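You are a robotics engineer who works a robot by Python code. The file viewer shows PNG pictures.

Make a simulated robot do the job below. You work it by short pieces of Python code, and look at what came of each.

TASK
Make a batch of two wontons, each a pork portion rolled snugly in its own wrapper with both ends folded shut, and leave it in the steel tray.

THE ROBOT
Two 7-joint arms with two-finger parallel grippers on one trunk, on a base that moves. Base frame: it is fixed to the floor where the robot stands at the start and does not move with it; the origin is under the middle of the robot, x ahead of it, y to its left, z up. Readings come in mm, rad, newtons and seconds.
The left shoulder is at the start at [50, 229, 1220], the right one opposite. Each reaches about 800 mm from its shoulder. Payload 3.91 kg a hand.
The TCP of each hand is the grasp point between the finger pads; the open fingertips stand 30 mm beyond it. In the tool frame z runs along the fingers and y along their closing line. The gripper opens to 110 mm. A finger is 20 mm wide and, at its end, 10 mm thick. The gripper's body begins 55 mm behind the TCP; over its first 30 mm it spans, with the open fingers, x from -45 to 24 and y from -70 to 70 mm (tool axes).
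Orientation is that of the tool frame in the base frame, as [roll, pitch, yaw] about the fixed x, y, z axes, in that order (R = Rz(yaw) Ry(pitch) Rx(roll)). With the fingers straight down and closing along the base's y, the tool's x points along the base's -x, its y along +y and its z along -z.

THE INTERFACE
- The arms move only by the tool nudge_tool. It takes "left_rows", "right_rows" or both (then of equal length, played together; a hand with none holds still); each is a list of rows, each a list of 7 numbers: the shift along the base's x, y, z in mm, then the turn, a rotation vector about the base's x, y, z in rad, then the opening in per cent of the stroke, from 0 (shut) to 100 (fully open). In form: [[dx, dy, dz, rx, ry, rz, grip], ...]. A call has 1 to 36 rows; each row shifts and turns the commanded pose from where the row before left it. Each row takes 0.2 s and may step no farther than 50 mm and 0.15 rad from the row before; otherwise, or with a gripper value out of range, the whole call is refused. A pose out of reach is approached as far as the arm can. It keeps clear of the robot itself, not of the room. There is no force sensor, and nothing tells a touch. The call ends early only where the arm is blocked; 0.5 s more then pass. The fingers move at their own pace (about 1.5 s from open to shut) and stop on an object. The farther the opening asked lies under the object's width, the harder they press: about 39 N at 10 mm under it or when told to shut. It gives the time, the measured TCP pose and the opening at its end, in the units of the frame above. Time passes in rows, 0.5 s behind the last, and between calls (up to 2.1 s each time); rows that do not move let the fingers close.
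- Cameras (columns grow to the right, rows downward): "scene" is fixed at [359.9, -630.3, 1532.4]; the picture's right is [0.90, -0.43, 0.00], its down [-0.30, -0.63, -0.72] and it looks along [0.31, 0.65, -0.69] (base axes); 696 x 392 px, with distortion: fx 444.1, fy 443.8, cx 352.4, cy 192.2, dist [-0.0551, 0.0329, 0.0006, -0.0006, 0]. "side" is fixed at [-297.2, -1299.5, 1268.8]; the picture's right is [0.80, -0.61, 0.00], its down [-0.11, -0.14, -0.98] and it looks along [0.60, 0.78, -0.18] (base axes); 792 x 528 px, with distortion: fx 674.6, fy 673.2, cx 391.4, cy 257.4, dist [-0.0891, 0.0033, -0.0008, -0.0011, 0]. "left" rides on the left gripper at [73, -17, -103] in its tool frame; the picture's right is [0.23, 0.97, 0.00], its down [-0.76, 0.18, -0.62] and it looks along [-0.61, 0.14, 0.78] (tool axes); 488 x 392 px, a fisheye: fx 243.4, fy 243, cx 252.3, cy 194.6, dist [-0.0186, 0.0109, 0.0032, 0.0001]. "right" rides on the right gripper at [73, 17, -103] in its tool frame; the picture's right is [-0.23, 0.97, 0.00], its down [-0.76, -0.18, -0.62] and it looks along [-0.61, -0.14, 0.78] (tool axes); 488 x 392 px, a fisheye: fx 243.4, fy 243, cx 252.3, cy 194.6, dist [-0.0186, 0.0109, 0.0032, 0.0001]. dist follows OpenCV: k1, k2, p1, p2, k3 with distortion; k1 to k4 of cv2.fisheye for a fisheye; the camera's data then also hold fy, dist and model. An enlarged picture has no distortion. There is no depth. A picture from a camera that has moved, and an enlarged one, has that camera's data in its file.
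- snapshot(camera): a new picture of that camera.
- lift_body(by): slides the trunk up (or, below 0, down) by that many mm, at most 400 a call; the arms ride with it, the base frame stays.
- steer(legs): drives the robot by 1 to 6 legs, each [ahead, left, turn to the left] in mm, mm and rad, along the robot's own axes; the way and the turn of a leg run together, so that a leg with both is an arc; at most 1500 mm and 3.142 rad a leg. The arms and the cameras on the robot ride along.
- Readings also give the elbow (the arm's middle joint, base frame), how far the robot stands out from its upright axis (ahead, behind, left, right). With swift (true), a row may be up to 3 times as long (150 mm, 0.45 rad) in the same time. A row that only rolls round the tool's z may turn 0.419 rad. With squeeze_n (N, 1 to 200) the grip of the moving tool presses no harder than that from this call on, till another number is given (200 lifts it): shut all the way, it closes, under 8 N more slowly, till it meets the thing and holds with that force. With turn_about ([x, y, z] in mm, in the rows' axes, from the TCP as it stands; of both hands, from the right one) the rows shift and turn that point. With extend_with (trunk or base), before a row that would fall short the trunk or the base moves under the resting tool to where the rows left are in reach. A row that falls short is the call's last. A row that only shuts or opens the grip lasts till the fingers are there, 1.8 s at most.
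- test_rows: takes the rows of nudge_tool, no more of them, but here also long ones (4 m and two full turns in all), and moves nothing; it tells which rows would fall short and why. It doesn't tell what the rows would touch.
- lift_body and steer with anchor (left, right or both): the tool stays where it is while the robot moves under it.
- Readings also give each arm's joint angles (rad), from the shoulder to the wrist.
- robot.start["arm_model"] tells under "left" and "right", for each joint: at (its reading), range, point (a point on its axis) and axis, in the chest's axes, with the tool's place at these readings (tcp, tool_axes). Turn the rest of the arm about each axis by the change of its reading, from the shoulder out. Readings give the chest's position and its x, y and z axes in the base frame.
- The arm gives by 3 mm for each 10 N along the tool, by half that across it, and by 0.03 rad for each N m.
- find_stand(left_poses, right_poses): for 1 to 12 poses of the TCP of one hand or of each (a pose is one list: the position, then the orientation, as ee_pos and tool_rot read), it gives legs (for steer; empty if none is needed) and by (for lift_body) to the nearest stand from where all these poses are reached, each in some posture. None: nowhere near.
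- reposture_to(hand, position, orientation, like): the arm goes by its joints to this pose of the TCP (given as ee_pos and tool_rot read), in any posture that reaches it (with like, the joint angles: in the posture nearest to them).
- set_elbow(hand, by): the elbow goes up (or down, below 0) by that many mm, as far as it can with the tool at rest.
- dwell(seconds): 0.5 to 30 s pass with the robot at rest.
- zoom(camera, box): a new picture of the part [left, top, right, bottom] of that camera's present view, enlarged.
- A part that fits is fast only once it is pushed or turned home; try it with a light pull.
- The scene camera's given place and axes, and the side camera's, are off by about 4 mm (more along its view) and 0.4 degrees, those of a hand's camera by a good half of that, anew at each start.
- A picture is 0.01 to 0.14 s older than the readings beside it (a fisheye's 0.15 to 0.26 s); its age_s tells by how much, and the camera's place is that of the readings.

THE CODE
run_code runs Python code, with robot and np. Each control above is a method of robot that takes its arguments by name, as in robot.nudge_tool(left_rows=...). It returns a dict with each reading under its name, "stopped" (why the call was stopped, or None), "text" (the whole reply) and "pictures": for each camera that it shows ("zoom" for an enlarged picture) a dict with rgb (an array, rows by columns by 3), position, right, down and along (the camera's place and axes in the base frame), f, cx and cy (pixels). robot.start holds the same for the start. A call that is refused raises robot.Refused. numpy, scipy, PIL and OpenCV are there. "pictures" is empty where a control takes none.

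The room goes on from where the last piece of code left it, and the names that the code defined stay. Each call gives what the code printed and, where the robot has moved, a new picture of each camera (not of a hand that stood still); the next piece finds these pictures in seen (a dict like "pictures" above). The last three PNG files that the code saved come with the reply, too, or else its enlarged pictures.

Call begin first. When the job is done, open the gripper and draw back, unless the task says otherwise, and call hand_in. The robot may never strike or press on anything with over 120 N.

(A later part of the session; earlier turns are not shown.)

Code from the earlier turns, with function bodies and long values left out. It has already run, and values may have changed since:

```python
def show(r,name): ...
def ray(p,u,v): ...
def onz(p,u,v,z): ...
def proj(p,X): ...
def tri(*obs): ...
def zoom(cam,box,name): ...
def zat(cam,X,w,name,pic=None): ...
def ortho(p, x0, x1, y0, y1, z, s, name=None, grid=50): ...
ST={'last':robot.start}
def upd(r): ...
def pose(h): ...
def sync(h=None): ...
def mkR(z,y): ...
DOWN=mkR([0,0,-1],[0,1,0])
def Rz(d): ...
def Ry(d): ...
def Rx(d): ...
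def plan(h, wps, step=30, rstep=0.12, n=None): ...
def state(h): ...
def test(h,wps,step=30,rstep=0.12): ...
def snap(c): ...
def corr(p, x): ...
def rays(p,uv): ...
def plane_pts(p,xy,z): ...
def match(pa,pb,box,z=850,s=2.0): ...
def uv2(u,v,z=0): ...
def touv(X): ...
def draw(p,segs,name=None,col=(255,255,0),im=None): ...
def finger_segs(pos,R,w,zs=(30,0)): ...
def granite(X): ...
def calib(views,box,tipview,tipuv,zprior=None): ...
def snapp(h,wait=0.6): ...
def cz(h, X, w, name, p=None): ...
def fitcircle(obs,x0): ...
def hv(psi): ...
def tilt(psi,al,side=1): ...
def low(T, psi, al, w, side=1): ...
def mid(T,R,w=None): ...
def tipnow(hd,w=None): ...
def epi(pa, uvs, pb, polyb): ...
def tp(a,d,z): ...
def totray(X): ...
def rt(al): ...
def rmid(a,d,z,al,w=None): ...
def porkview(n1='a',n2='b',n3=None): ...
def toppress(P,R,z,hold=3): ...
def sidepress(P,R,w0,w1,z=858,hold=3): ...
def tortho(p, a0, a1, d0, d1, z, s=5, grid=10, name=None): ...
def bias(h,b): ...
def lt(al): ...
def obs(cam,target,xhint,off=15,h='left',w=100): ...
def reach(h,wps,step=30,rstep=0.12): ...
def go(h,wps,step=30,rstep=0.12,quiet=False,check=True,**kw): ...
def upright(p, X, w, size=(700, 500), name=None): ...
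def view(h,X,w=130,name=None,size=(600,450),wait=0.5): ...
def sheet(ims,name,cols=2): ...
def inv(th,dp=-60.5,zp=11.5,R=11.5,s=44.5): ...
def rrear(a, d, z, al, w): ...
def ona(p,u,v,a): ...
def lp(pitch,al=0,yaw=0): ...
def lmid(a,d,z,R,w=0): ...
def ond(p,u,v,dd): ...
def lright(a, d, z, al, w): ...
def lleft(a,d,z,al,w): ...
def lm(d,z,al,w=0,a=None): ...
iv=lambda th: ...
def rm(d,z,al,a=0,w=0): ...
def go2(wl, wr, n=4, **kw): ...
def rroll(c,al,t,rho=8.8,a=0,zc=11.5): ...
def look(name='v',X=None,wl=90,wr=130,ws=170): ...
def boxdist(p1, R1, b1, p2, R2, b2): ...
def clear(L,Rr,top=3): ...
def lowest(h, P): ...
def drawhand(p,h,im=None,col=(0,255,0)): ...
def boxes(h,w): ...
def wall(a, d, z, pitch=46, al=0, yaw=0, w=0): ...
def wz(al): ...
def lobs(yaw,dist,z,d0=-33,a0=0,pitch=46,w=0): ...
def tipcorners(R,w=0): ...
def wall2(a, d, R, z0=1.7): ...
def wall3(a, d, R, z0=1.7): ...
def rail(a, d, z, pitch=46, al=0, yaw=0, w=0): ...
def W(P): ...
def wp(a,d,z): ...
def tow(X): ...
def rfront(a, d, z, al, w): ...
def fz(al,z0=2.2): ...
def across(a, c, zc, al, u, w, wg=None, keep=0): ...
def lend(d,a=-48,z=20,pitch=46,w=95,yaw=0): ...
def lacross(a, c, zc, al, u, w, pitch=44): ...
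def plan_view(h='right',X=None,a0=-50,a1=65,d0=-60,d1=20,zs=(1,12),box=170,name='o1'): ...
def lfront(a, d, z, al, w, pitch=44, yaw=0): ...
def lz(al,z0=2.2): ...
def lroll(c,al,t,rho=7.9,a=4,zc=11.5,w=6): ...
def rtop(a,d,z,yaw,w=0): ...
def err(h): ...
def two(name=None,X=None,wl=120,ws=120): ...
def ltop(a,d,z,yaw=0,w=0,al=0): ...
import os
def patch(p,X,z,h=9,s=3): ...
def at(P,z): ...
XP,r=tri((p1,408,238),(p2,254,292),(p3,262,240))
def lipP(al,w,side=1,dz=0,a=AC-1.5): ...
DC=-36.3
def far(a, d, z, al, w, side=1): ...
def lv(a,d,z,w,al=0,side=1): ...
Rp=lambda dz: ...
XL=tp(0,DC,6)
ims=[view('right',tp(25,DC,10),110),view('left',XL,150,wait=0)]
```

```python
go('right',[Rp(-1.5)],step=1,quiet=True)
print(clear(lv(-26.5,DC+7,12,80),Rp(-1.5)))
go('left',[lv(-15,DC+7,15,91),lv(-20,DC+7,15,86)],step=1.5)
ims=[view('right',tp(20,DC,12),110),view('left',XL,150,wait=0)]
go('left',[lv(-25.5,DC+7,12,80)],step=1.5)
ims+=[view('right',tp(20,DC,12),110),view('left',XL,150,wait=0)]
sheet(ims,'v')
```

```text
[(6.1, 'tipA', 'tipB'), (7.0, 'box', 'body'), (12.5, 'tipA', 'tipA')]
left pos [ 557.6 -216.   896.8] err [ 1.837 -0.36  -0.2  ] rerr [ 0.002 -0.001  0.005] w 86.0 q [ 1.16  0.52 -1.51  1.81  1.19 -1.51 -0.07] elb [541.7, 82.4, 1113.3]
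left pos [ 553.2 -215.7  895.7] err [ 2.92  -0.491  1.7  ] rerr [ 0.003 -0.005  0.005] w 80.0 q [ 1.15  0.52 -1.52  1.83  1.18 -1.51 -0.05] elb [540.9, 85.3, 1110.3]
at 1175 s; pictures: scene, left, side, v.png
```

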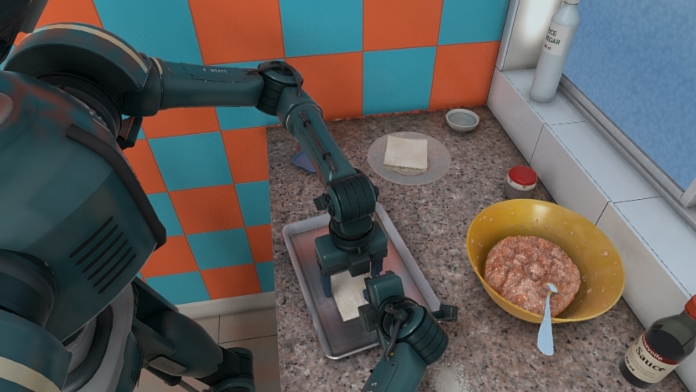

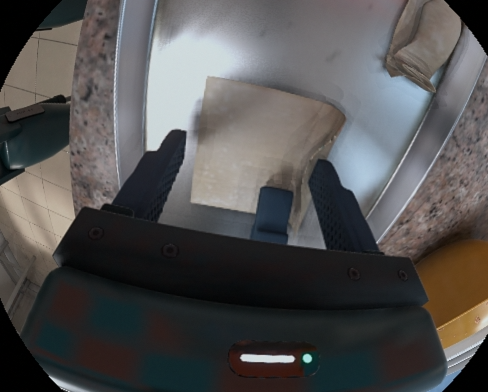

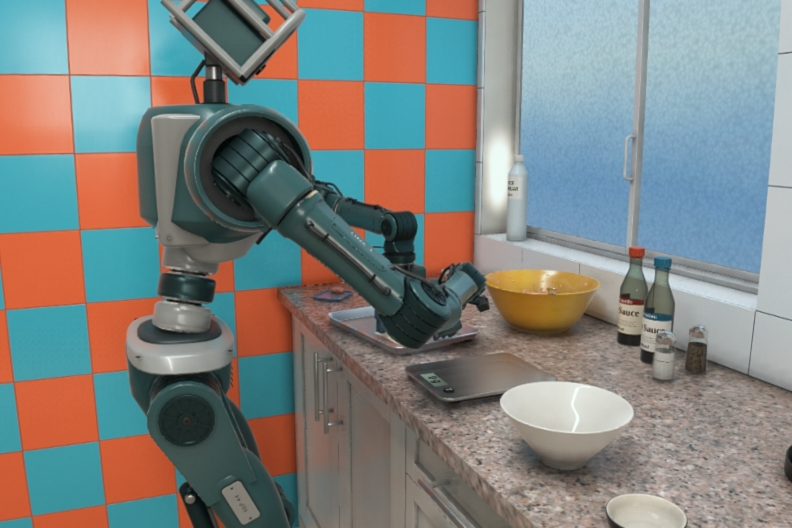

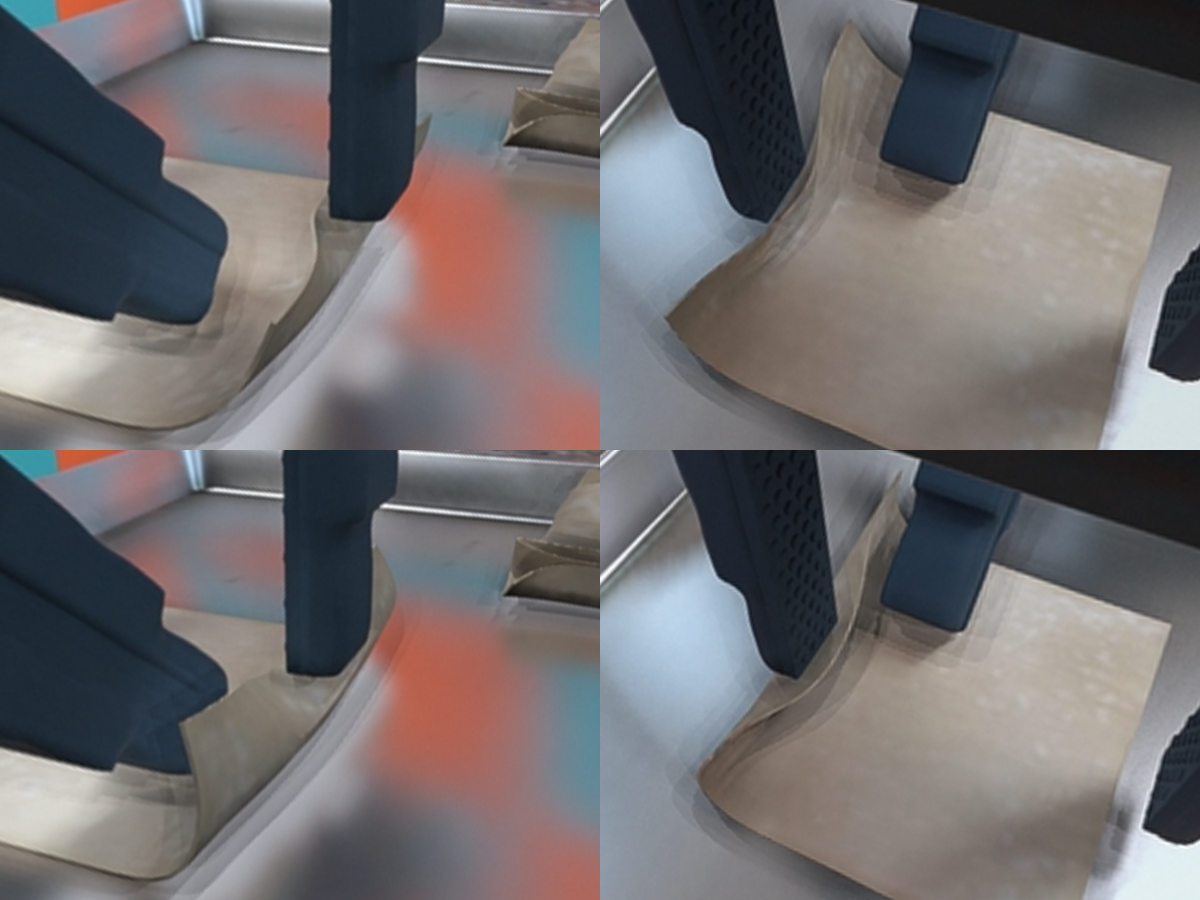

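```python
go('left',[lv(-18,DC+7,19,90),lv(-8,DC+7,18,100),lv(-6,DC+7,18,110)],step=3,quiet=True)
go('right',[Rp(5)],step=2,quiet=True)
Rp2=lambda dz:rrear(-31,DC-16,8.0+dz,50,0)
go('left',[lv(-6,DC+14,30,110)],step=5,quiet=True)
print(clear(lv(-6,DC+14,30,110),Rp2(0)),clear(lv(-9.5,DC+7,-2,110),Rp2(0)))
go('right',[Rp2(5)],step=6,quiet=True)
ims=[view('right',tp(25,DC,6),130),view('left',XL,150,wait=0)]
sheet(ims,'v')
z=cz('left',tp(0,DC,1),230,'zl'); os.remove('zl.png')
tortho(z,-70,65,-100,30,1,s=5,name='o1');
```

```text
[(19.4, 'box', 'body'), (20.5, 'tipB', 'tipB'), (26.2, 'tipB', 'fB')] [(8.0, 'box', 'body'), (22.5, 'fB', 'fB'), (23.9, 'tipB', 'fB')]
at 1182 s; pictures: scene, right, left, side, v.png, o1.png
```

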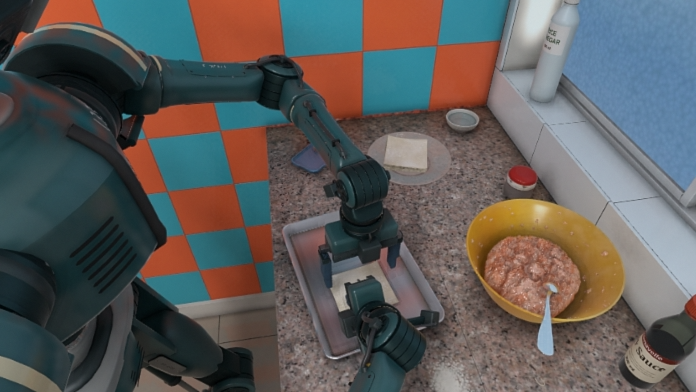

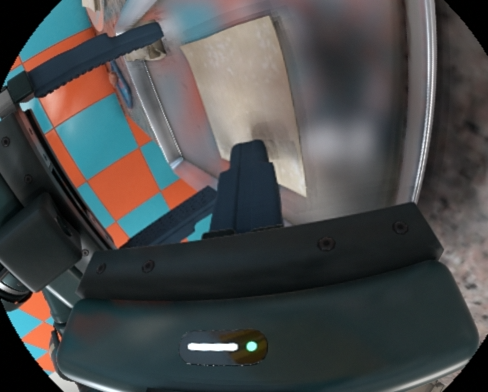

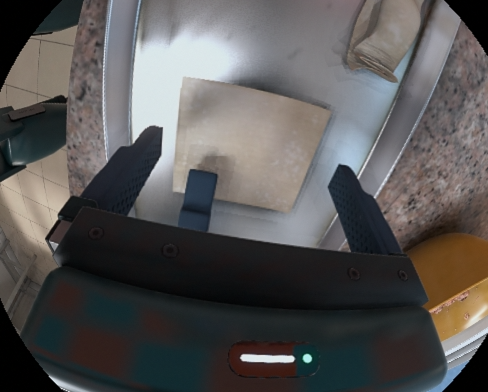

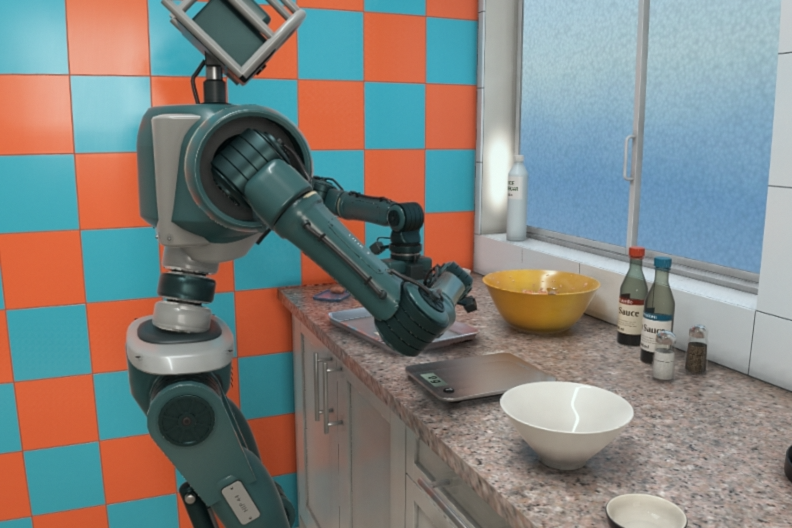

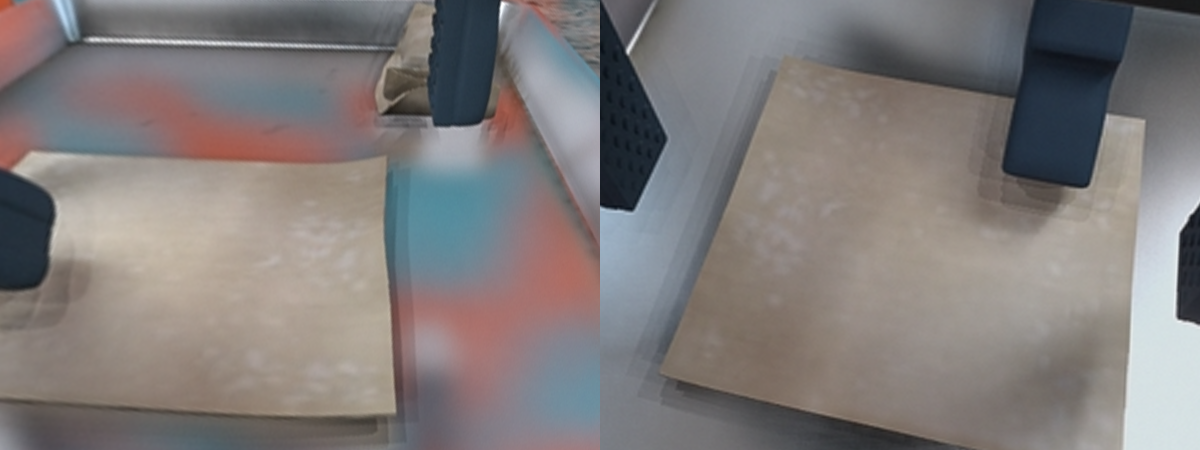

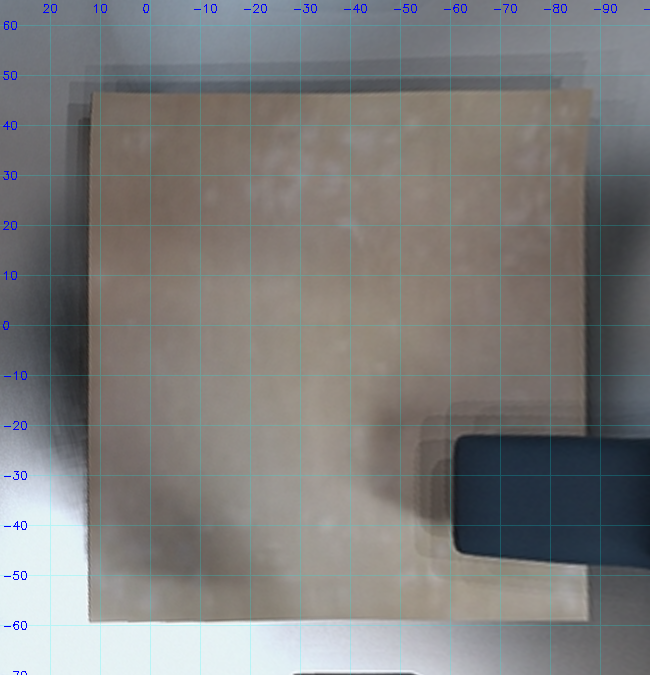

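```python
go('right',[Rp2(-2)],step=1.5,quiet=True)
BL=np.array([-1.8,-1.5])   # left bias in a and z in this orientation
def fp(a,z,w=50,d=DC+7,al=0): return far(a+BL[0],d,z+BL[1],al,w)
for P in (fp(50,1),fp(5,27),fp(-14,4,40)): print(clear(P,Rp2(-2)))
go('left',[fp(52,12),fp(52,0.6)],step=4,quiet=True)
go('left',[fp(43,1.0),fp(40.5,6),fp(37,13),fp(30,20),fp(20,25)],step=1.8)
ims=[view('right',tp(15,DC,12),130),view('left',tp(15,DC,12),130,wait=0)]
sheet(ims,'v')
```

```text
[(8.1, 'fB', 'tipB'), (9.7, 'tipB', 'tipB'), (11.2, 'box', 'body')]
[(13.0, 'box', 'body'), (13.6, 'tipB', 'tipB'), (19.2, 'tipB', 'fB')]
[(7.1, 'tipA', 'tipB'), (8.0, 'box', 'body'), (10.4, 'fA', 'tipB')]
left pos [ 571.8 -216.6  907. ] err [2.878 0.076 1.5  ] rerr [0.006 0.002 0.004] w 50.4 q [ 1.2   0.52 -1.5   1.78  1.23 -1.52 -0.11] elb [543.3, 80.0, 1116.5]
at 1193 s; pictures: scene, right, left, side, v.png
```

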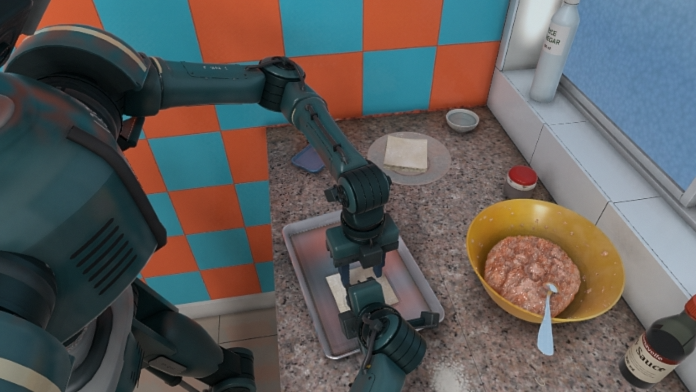

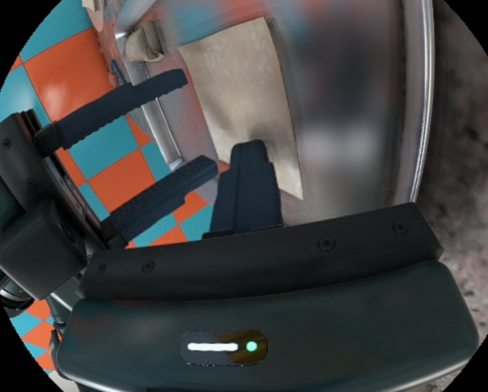

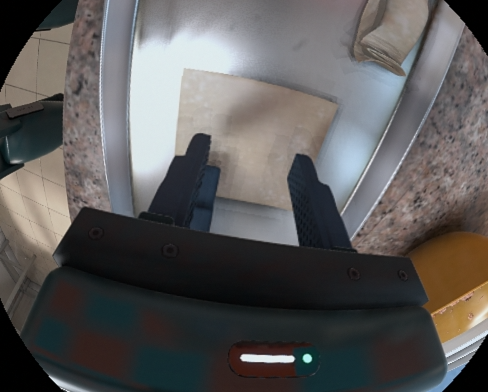

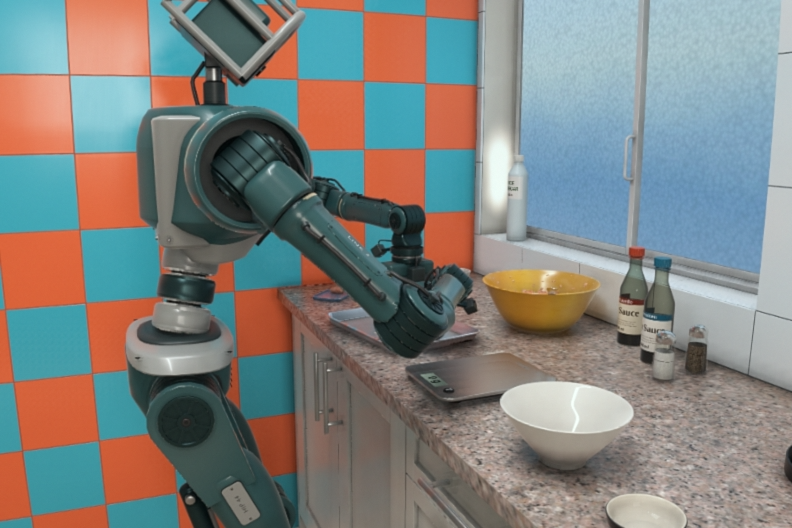

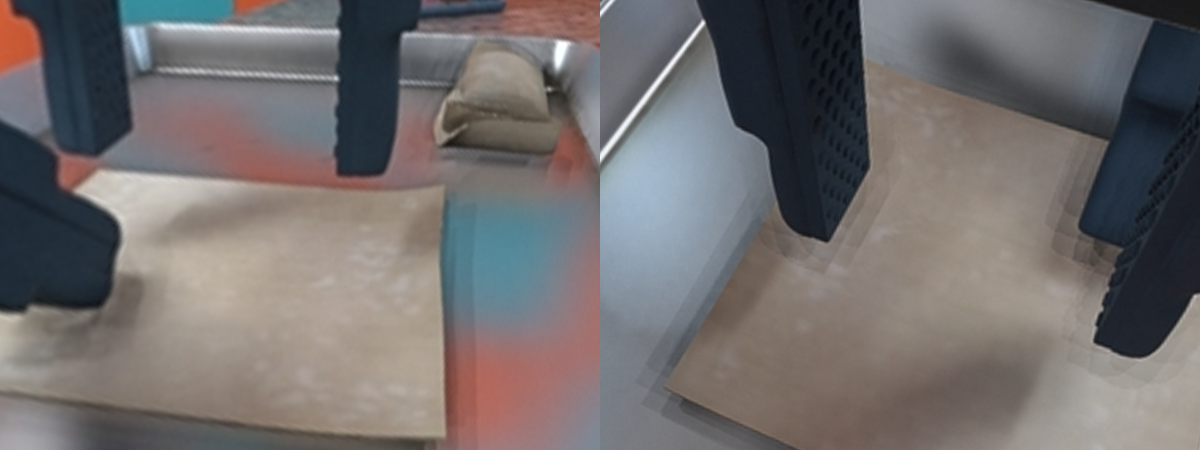

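```python
go('left',[fp(52,14,50,al=-4)],step=5,quiet=True)
go('left',[fp(52,0.3,50,al=-4)],step=2,quiet=True)
XR=tp(35,DC+5,8)
ims=[view('right',XR,80)]
go('left',[fp(43,0.5,50,al=-4)],step=1.5,quiet=True); ims.append(view('right',XR,80))
go('left',[fp(41.5,6,50,al=-4)],step=1.5,quiet=True); ims.append(view('right',XR,80))
ims.append(view('left',XR,90,wait=0))
sheet(ims,'v')
```

```text
at 1201 s; pictures: scene, left, side, v.png
```

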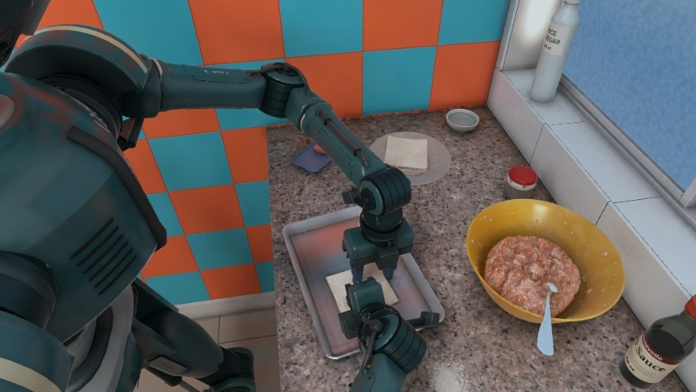

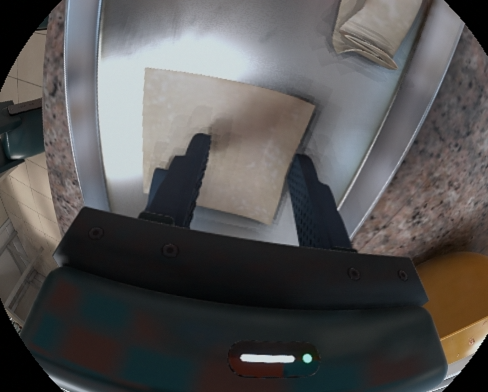

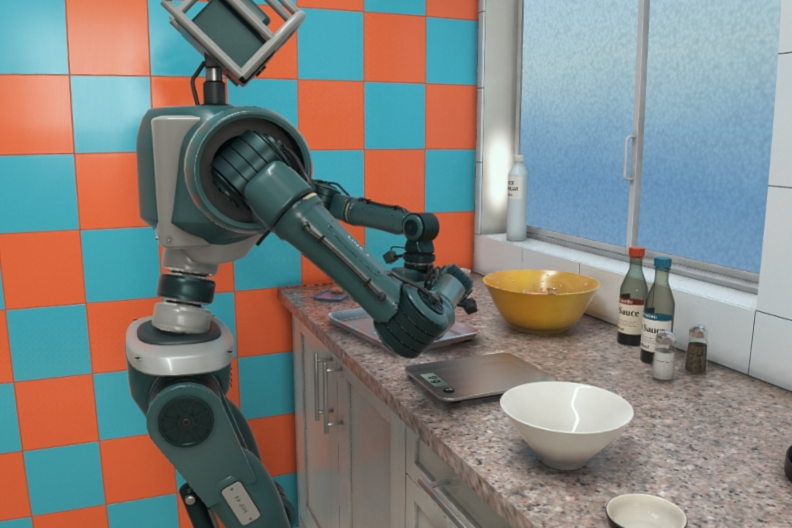

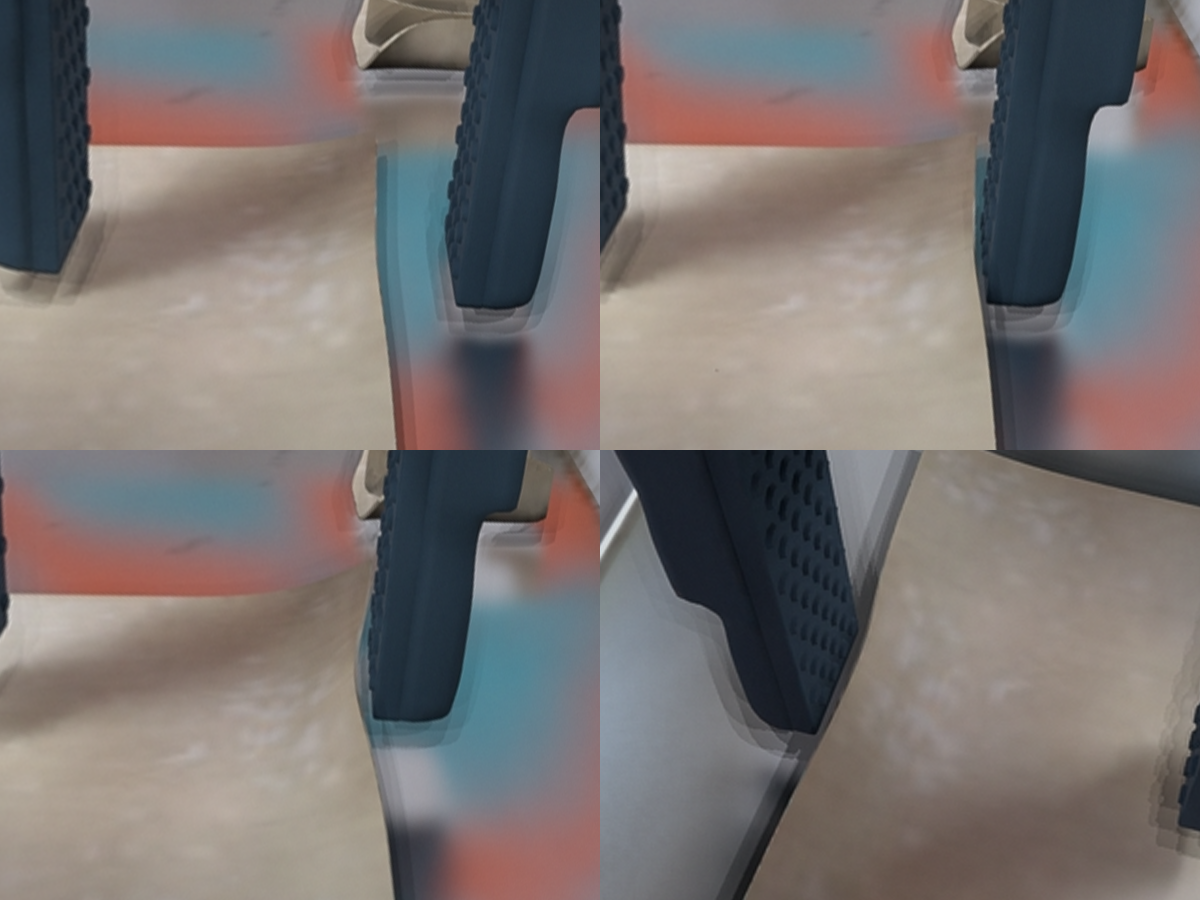

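```python
ims=[]
XR=tp(25,DC+5,12)
for a,z in ((37,10),(31,15),(24,19)):
    go('left',[fp(a,z,50,al=-4)],step=1.5,quiet=True); ims.append(view('right',XR,100))
ims.append(view('left',XR,130,wait=0))
sheet(ims,'v')
```

```text
at 1207 s; pictures: scene, left, side, v.png
```

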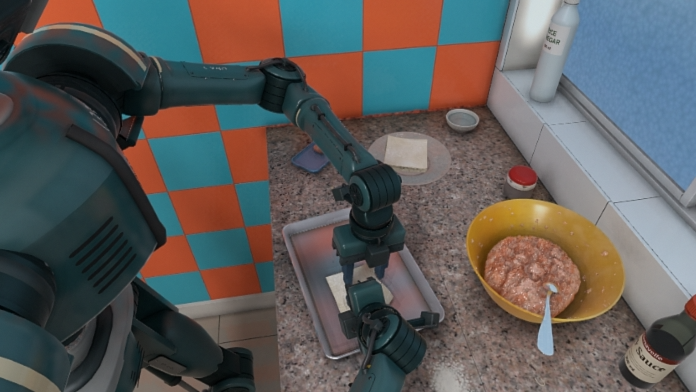

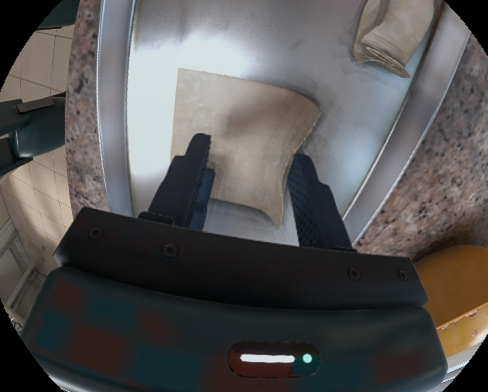

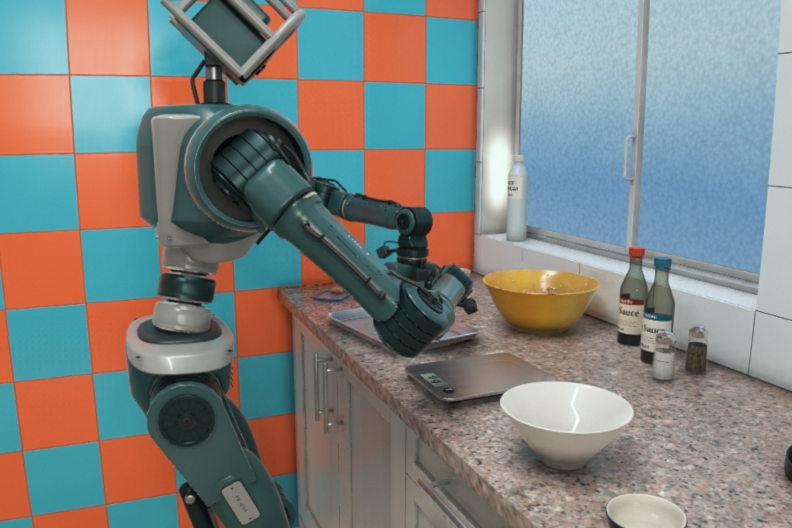

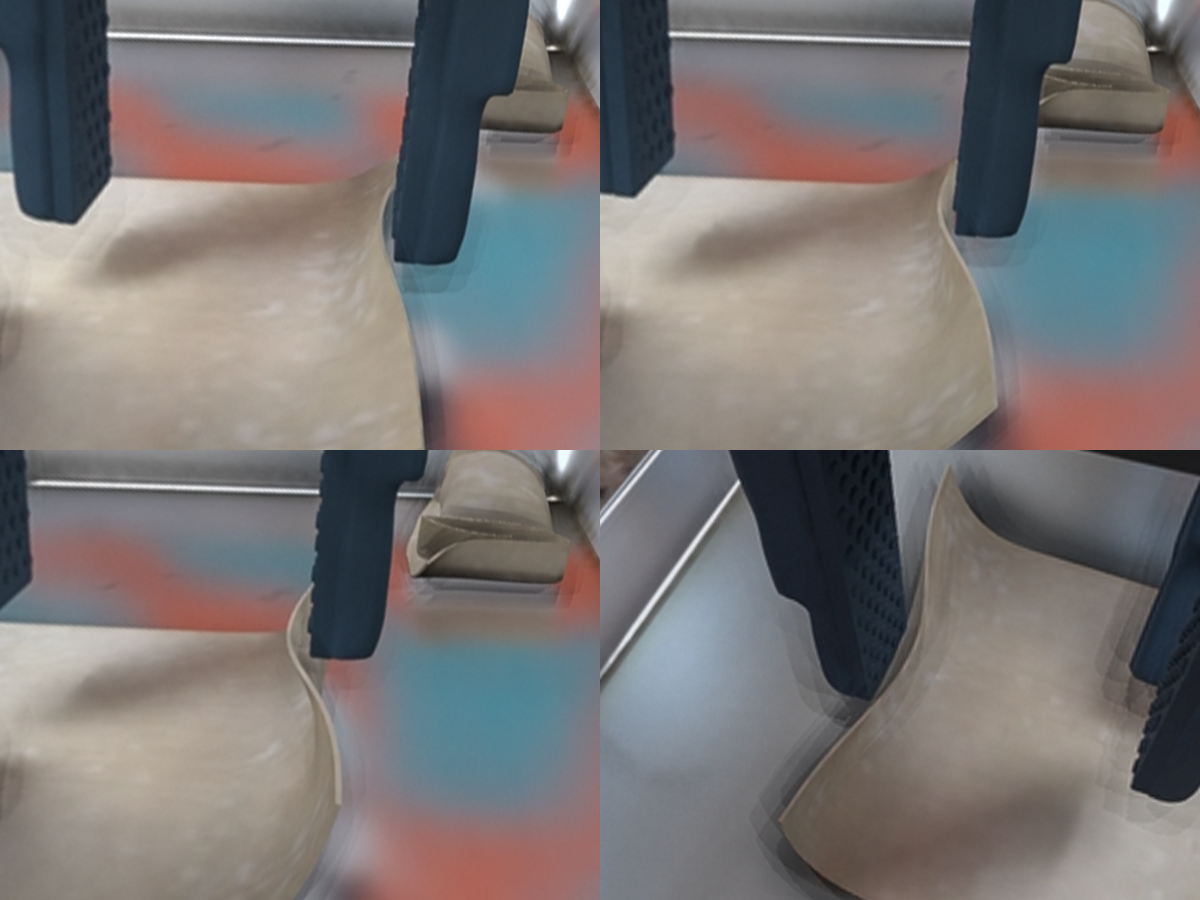

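```python
ims=[]
XR=tp(10,DC+5,10)
for a,z in ((13,18),(0,15),(-11,9)):
    go('left',[fp(a,z,44,al=-4)],step=1.8,quiet=True); ims.append(view('right',XR,100))
ims.append(view('left',XR,130,wait=0))
sheet(ims,'v')
```

```text
at 1213 s; pictures: scene, left, side, v.png
```

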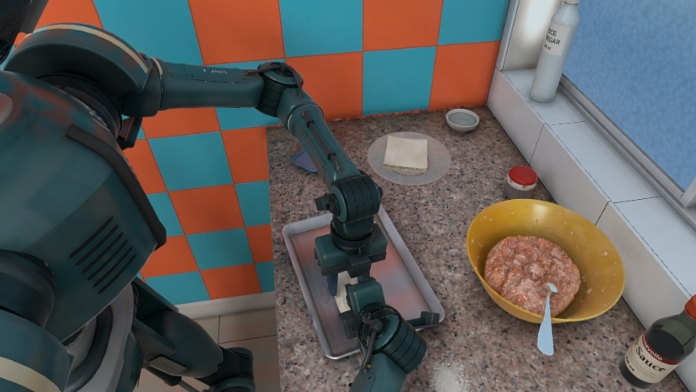

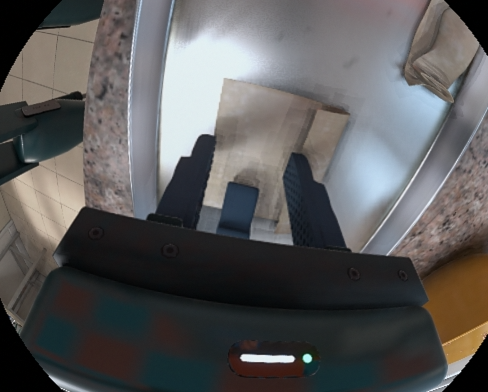

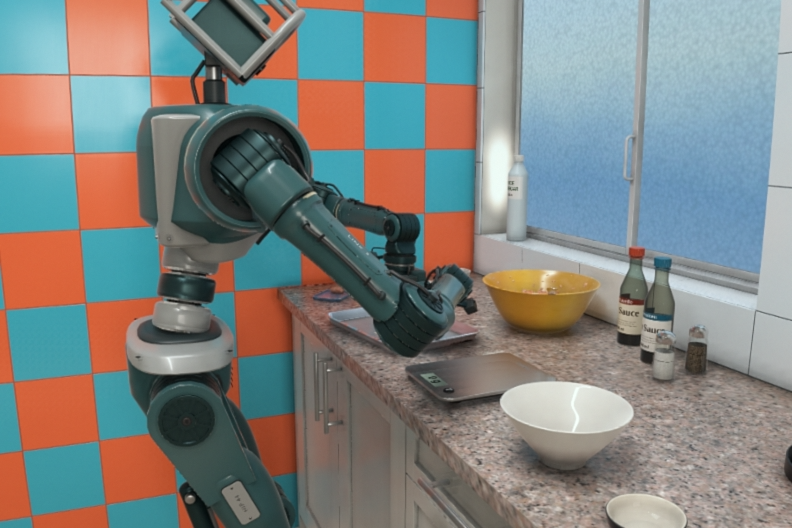

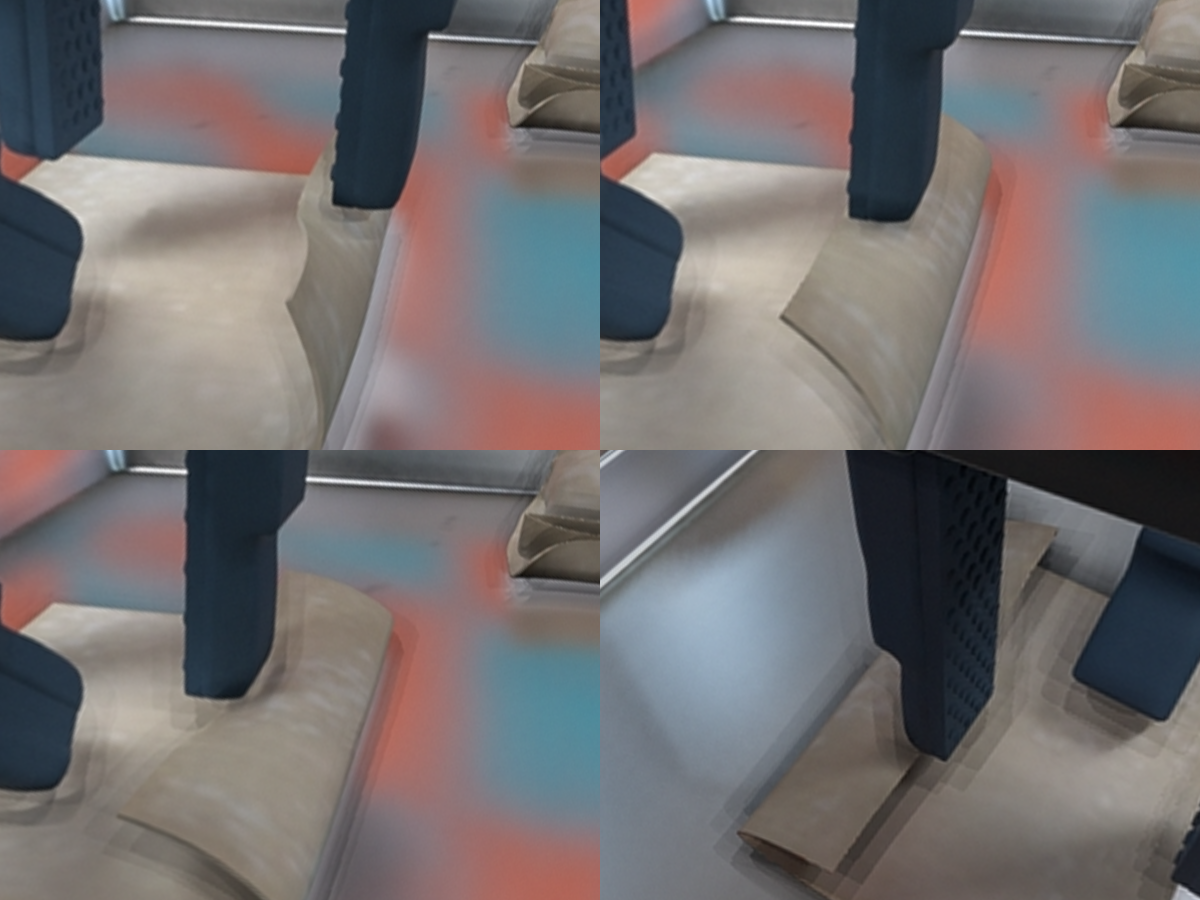

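```python
go('left',[fp(-10,3.2,44,al=-4)],step=1.2)
z=cz('left',tp(0,DC,1),230,'zl'); os.remove('zl.png')
sheet([tortho(z,-70,45,-100,30,zz,s=5) for zz in (1,5)],'o1')
sheet([view('right',XR,120,wait=0),view('left',tp(10,DC+35,6),70,wait=0)],'v')
```

```text
left pos [ 547.6 -213.7  886.5] err [3.455 1.026 1.338] rerr [-0.    -0.002  0.004] w 44.5 q [ 1.14  0.52 -1.52  1.79  1.24 -1.5  -0.09] elb [537.5, 80.8, 1107.3]
at 1215 s; pictures: scene, left, side, o1.png, v.png
```

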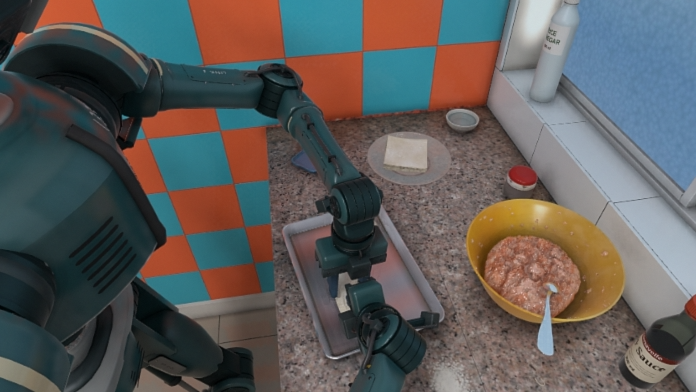

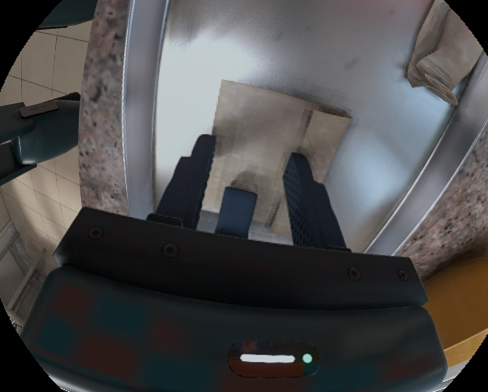

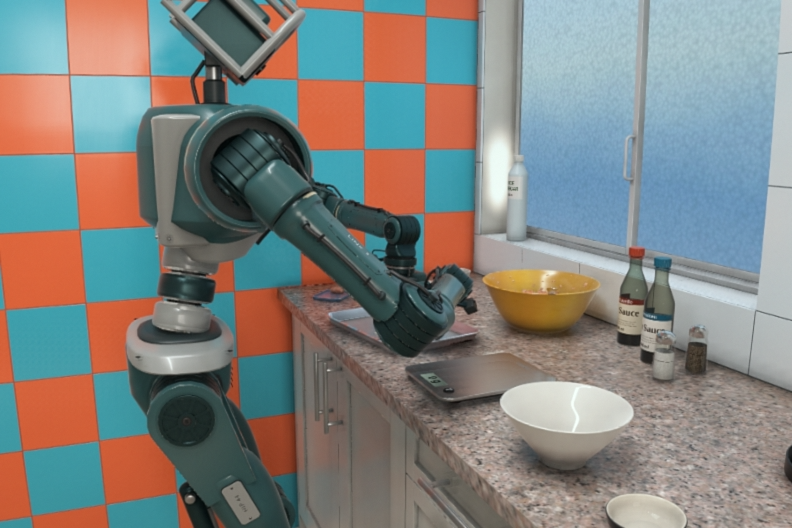

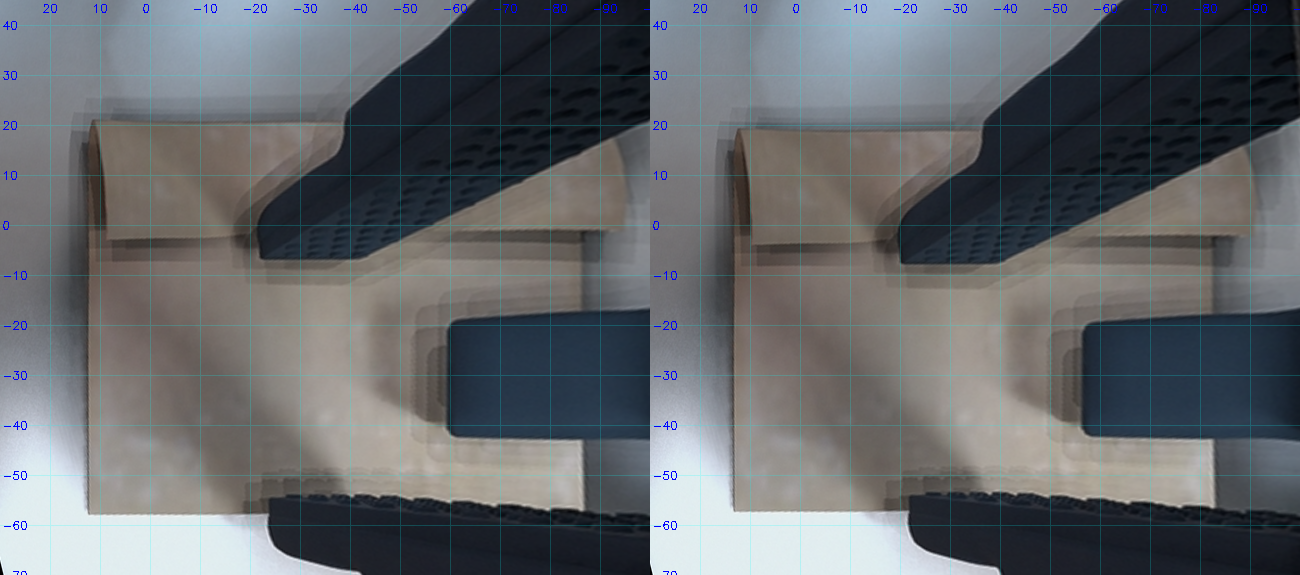

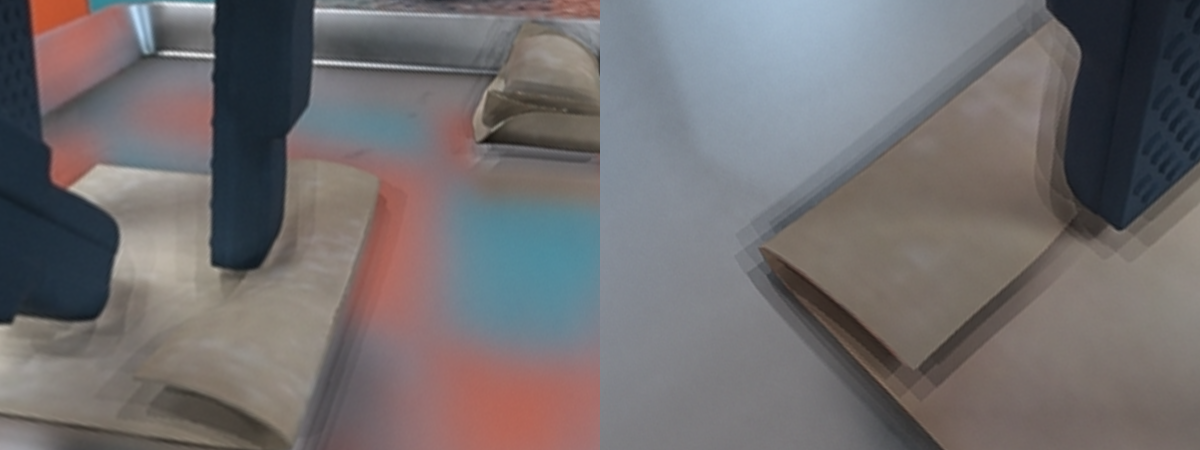

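```python
go('left',[fp(-8,12,44,al=-4),fp(-2,30,44,al=-4),fp(0,45,44,al=-4)],step=3,quiet=True)
ims=[view('right',XR,120),view('left',tp(10,DC+20,6),110,wait=0)]
go('left',[lv(-20,DC+60,90,44)],quiet=True)
go('right',[Rp2(20),rmid(20,-190,110,25,60)],step=15,quiet=True)
ims+=[view('side',XL,150),view('scene',XL,150,wait=0)]
sheet(ims,'v'); V=ims
```

```text
at 1225 s; pictures: scene, right, left, side, v.png
```

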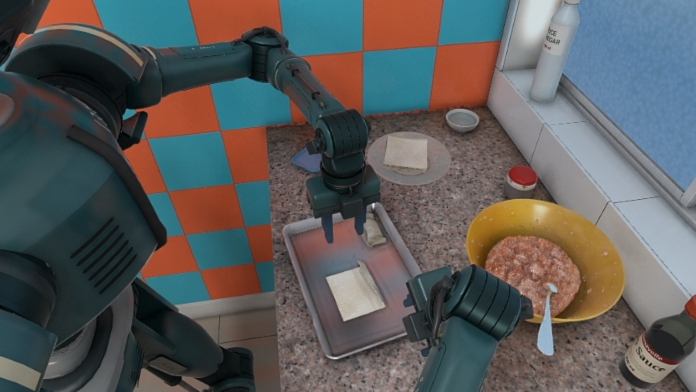

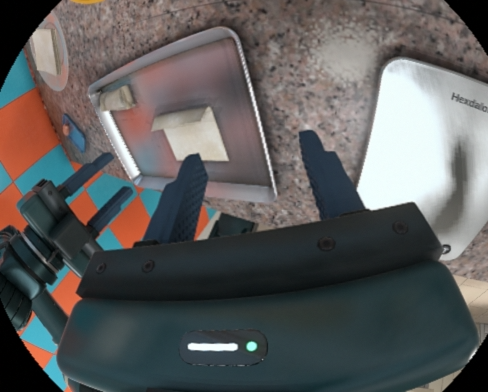

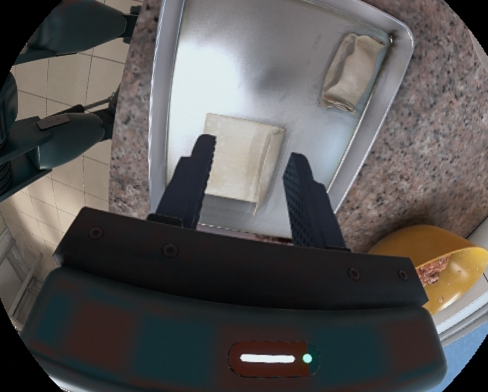

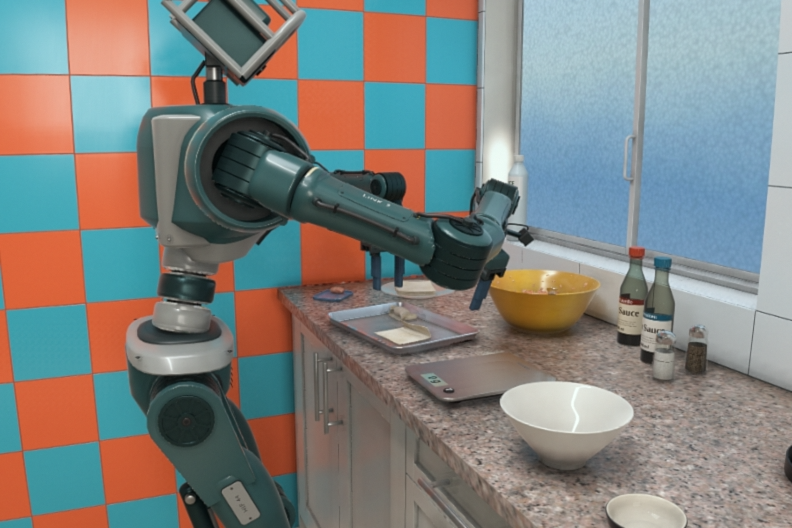

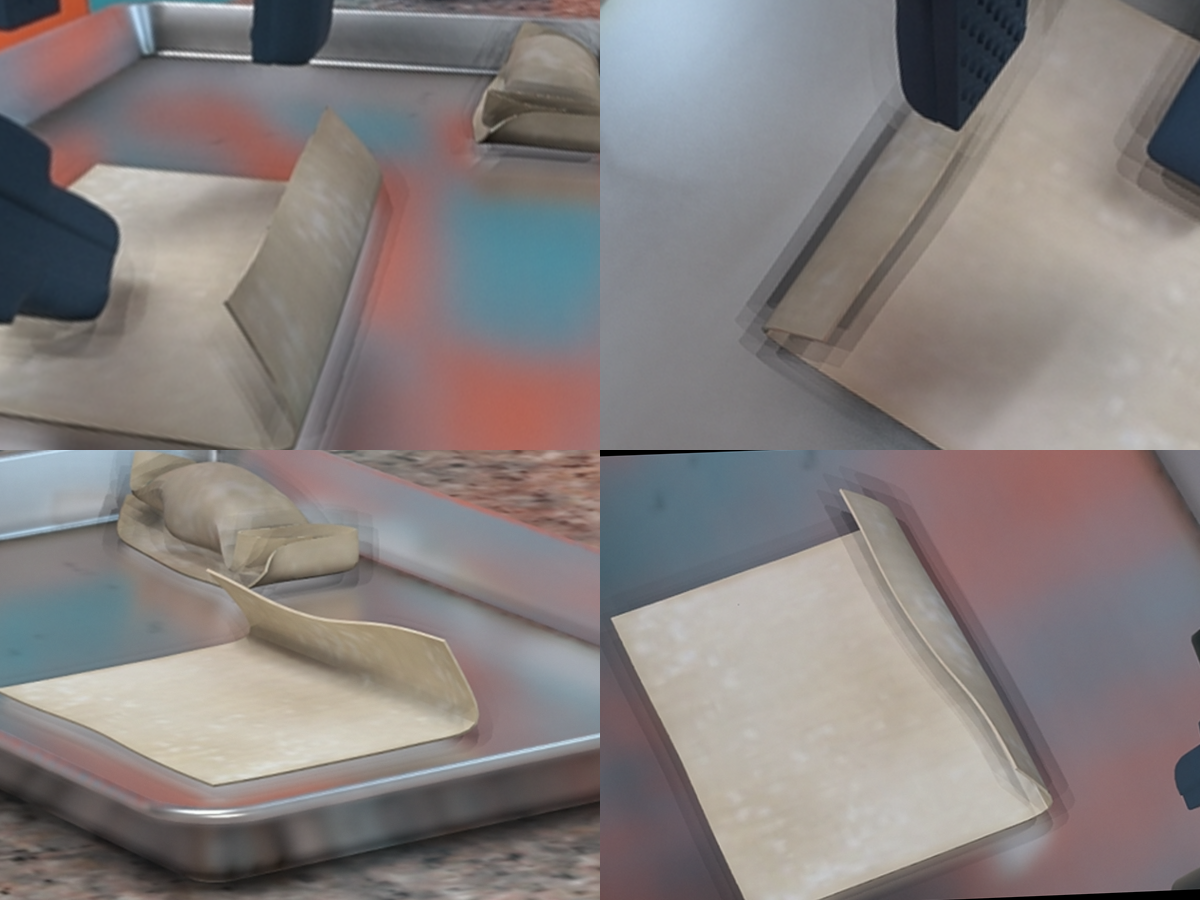

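```python
RK=Rz(31)*Ry(-25)*DOWN
def pk(X,R,w,u=4.0,x=1.5):
    # pork centre X sits u behind the tips and x toward the leading (far) side of the pad
    return (np.array(X,float)-R.apply([-x,0,30-u]),R,w)
print(lowest('left',pk(XP,RK,47))[:2])
go('left',[pk(XP+[0,0,90],RK,47)],quiet=True)
go('left',[pk(XP+[0,0,18],RK,47)],step=12)
ims=[view('left',XP+[0,0,5],90),view('scene',XP+[0,0,5],90,wait=0),view('side',XP+[0,0,5],90,wait=0)]
sheet(ims,'v',3); V=ims
print(ST['last']['text'][-260:])
```

```text
[('tipA', [24.9, 384.9, 1.2]), ('tipB', [58.0, 338.5, 1.2])]
left pos [644.4 170.3 902.4] err [ 2.719 -1.198 -0.02 ] rerr [-0.006  0.002  0.003] w 47.3 q [ 0.88  1.52 -1.36  1.98  0.86 -1.08  1.55] elb [367.9, 309.5, 1201.9]
3.9, 1112.5]
trunk travel left (down, up): [-442.0, 61.0]
robot x, y, heading: [147.3, -186.9, -0.286]
stands out: [588.0, 295.0, 597.0, 453.0]
chest position: [144.6, -183.4, 1222.2]
chest axes: [[0.9604, -0.2785, 0.0], [0.2785, 0.9604, 0.0], [0.0, 0.0, 1.0]]
at 1231 s; pictures: scene, left, side, v.png
```

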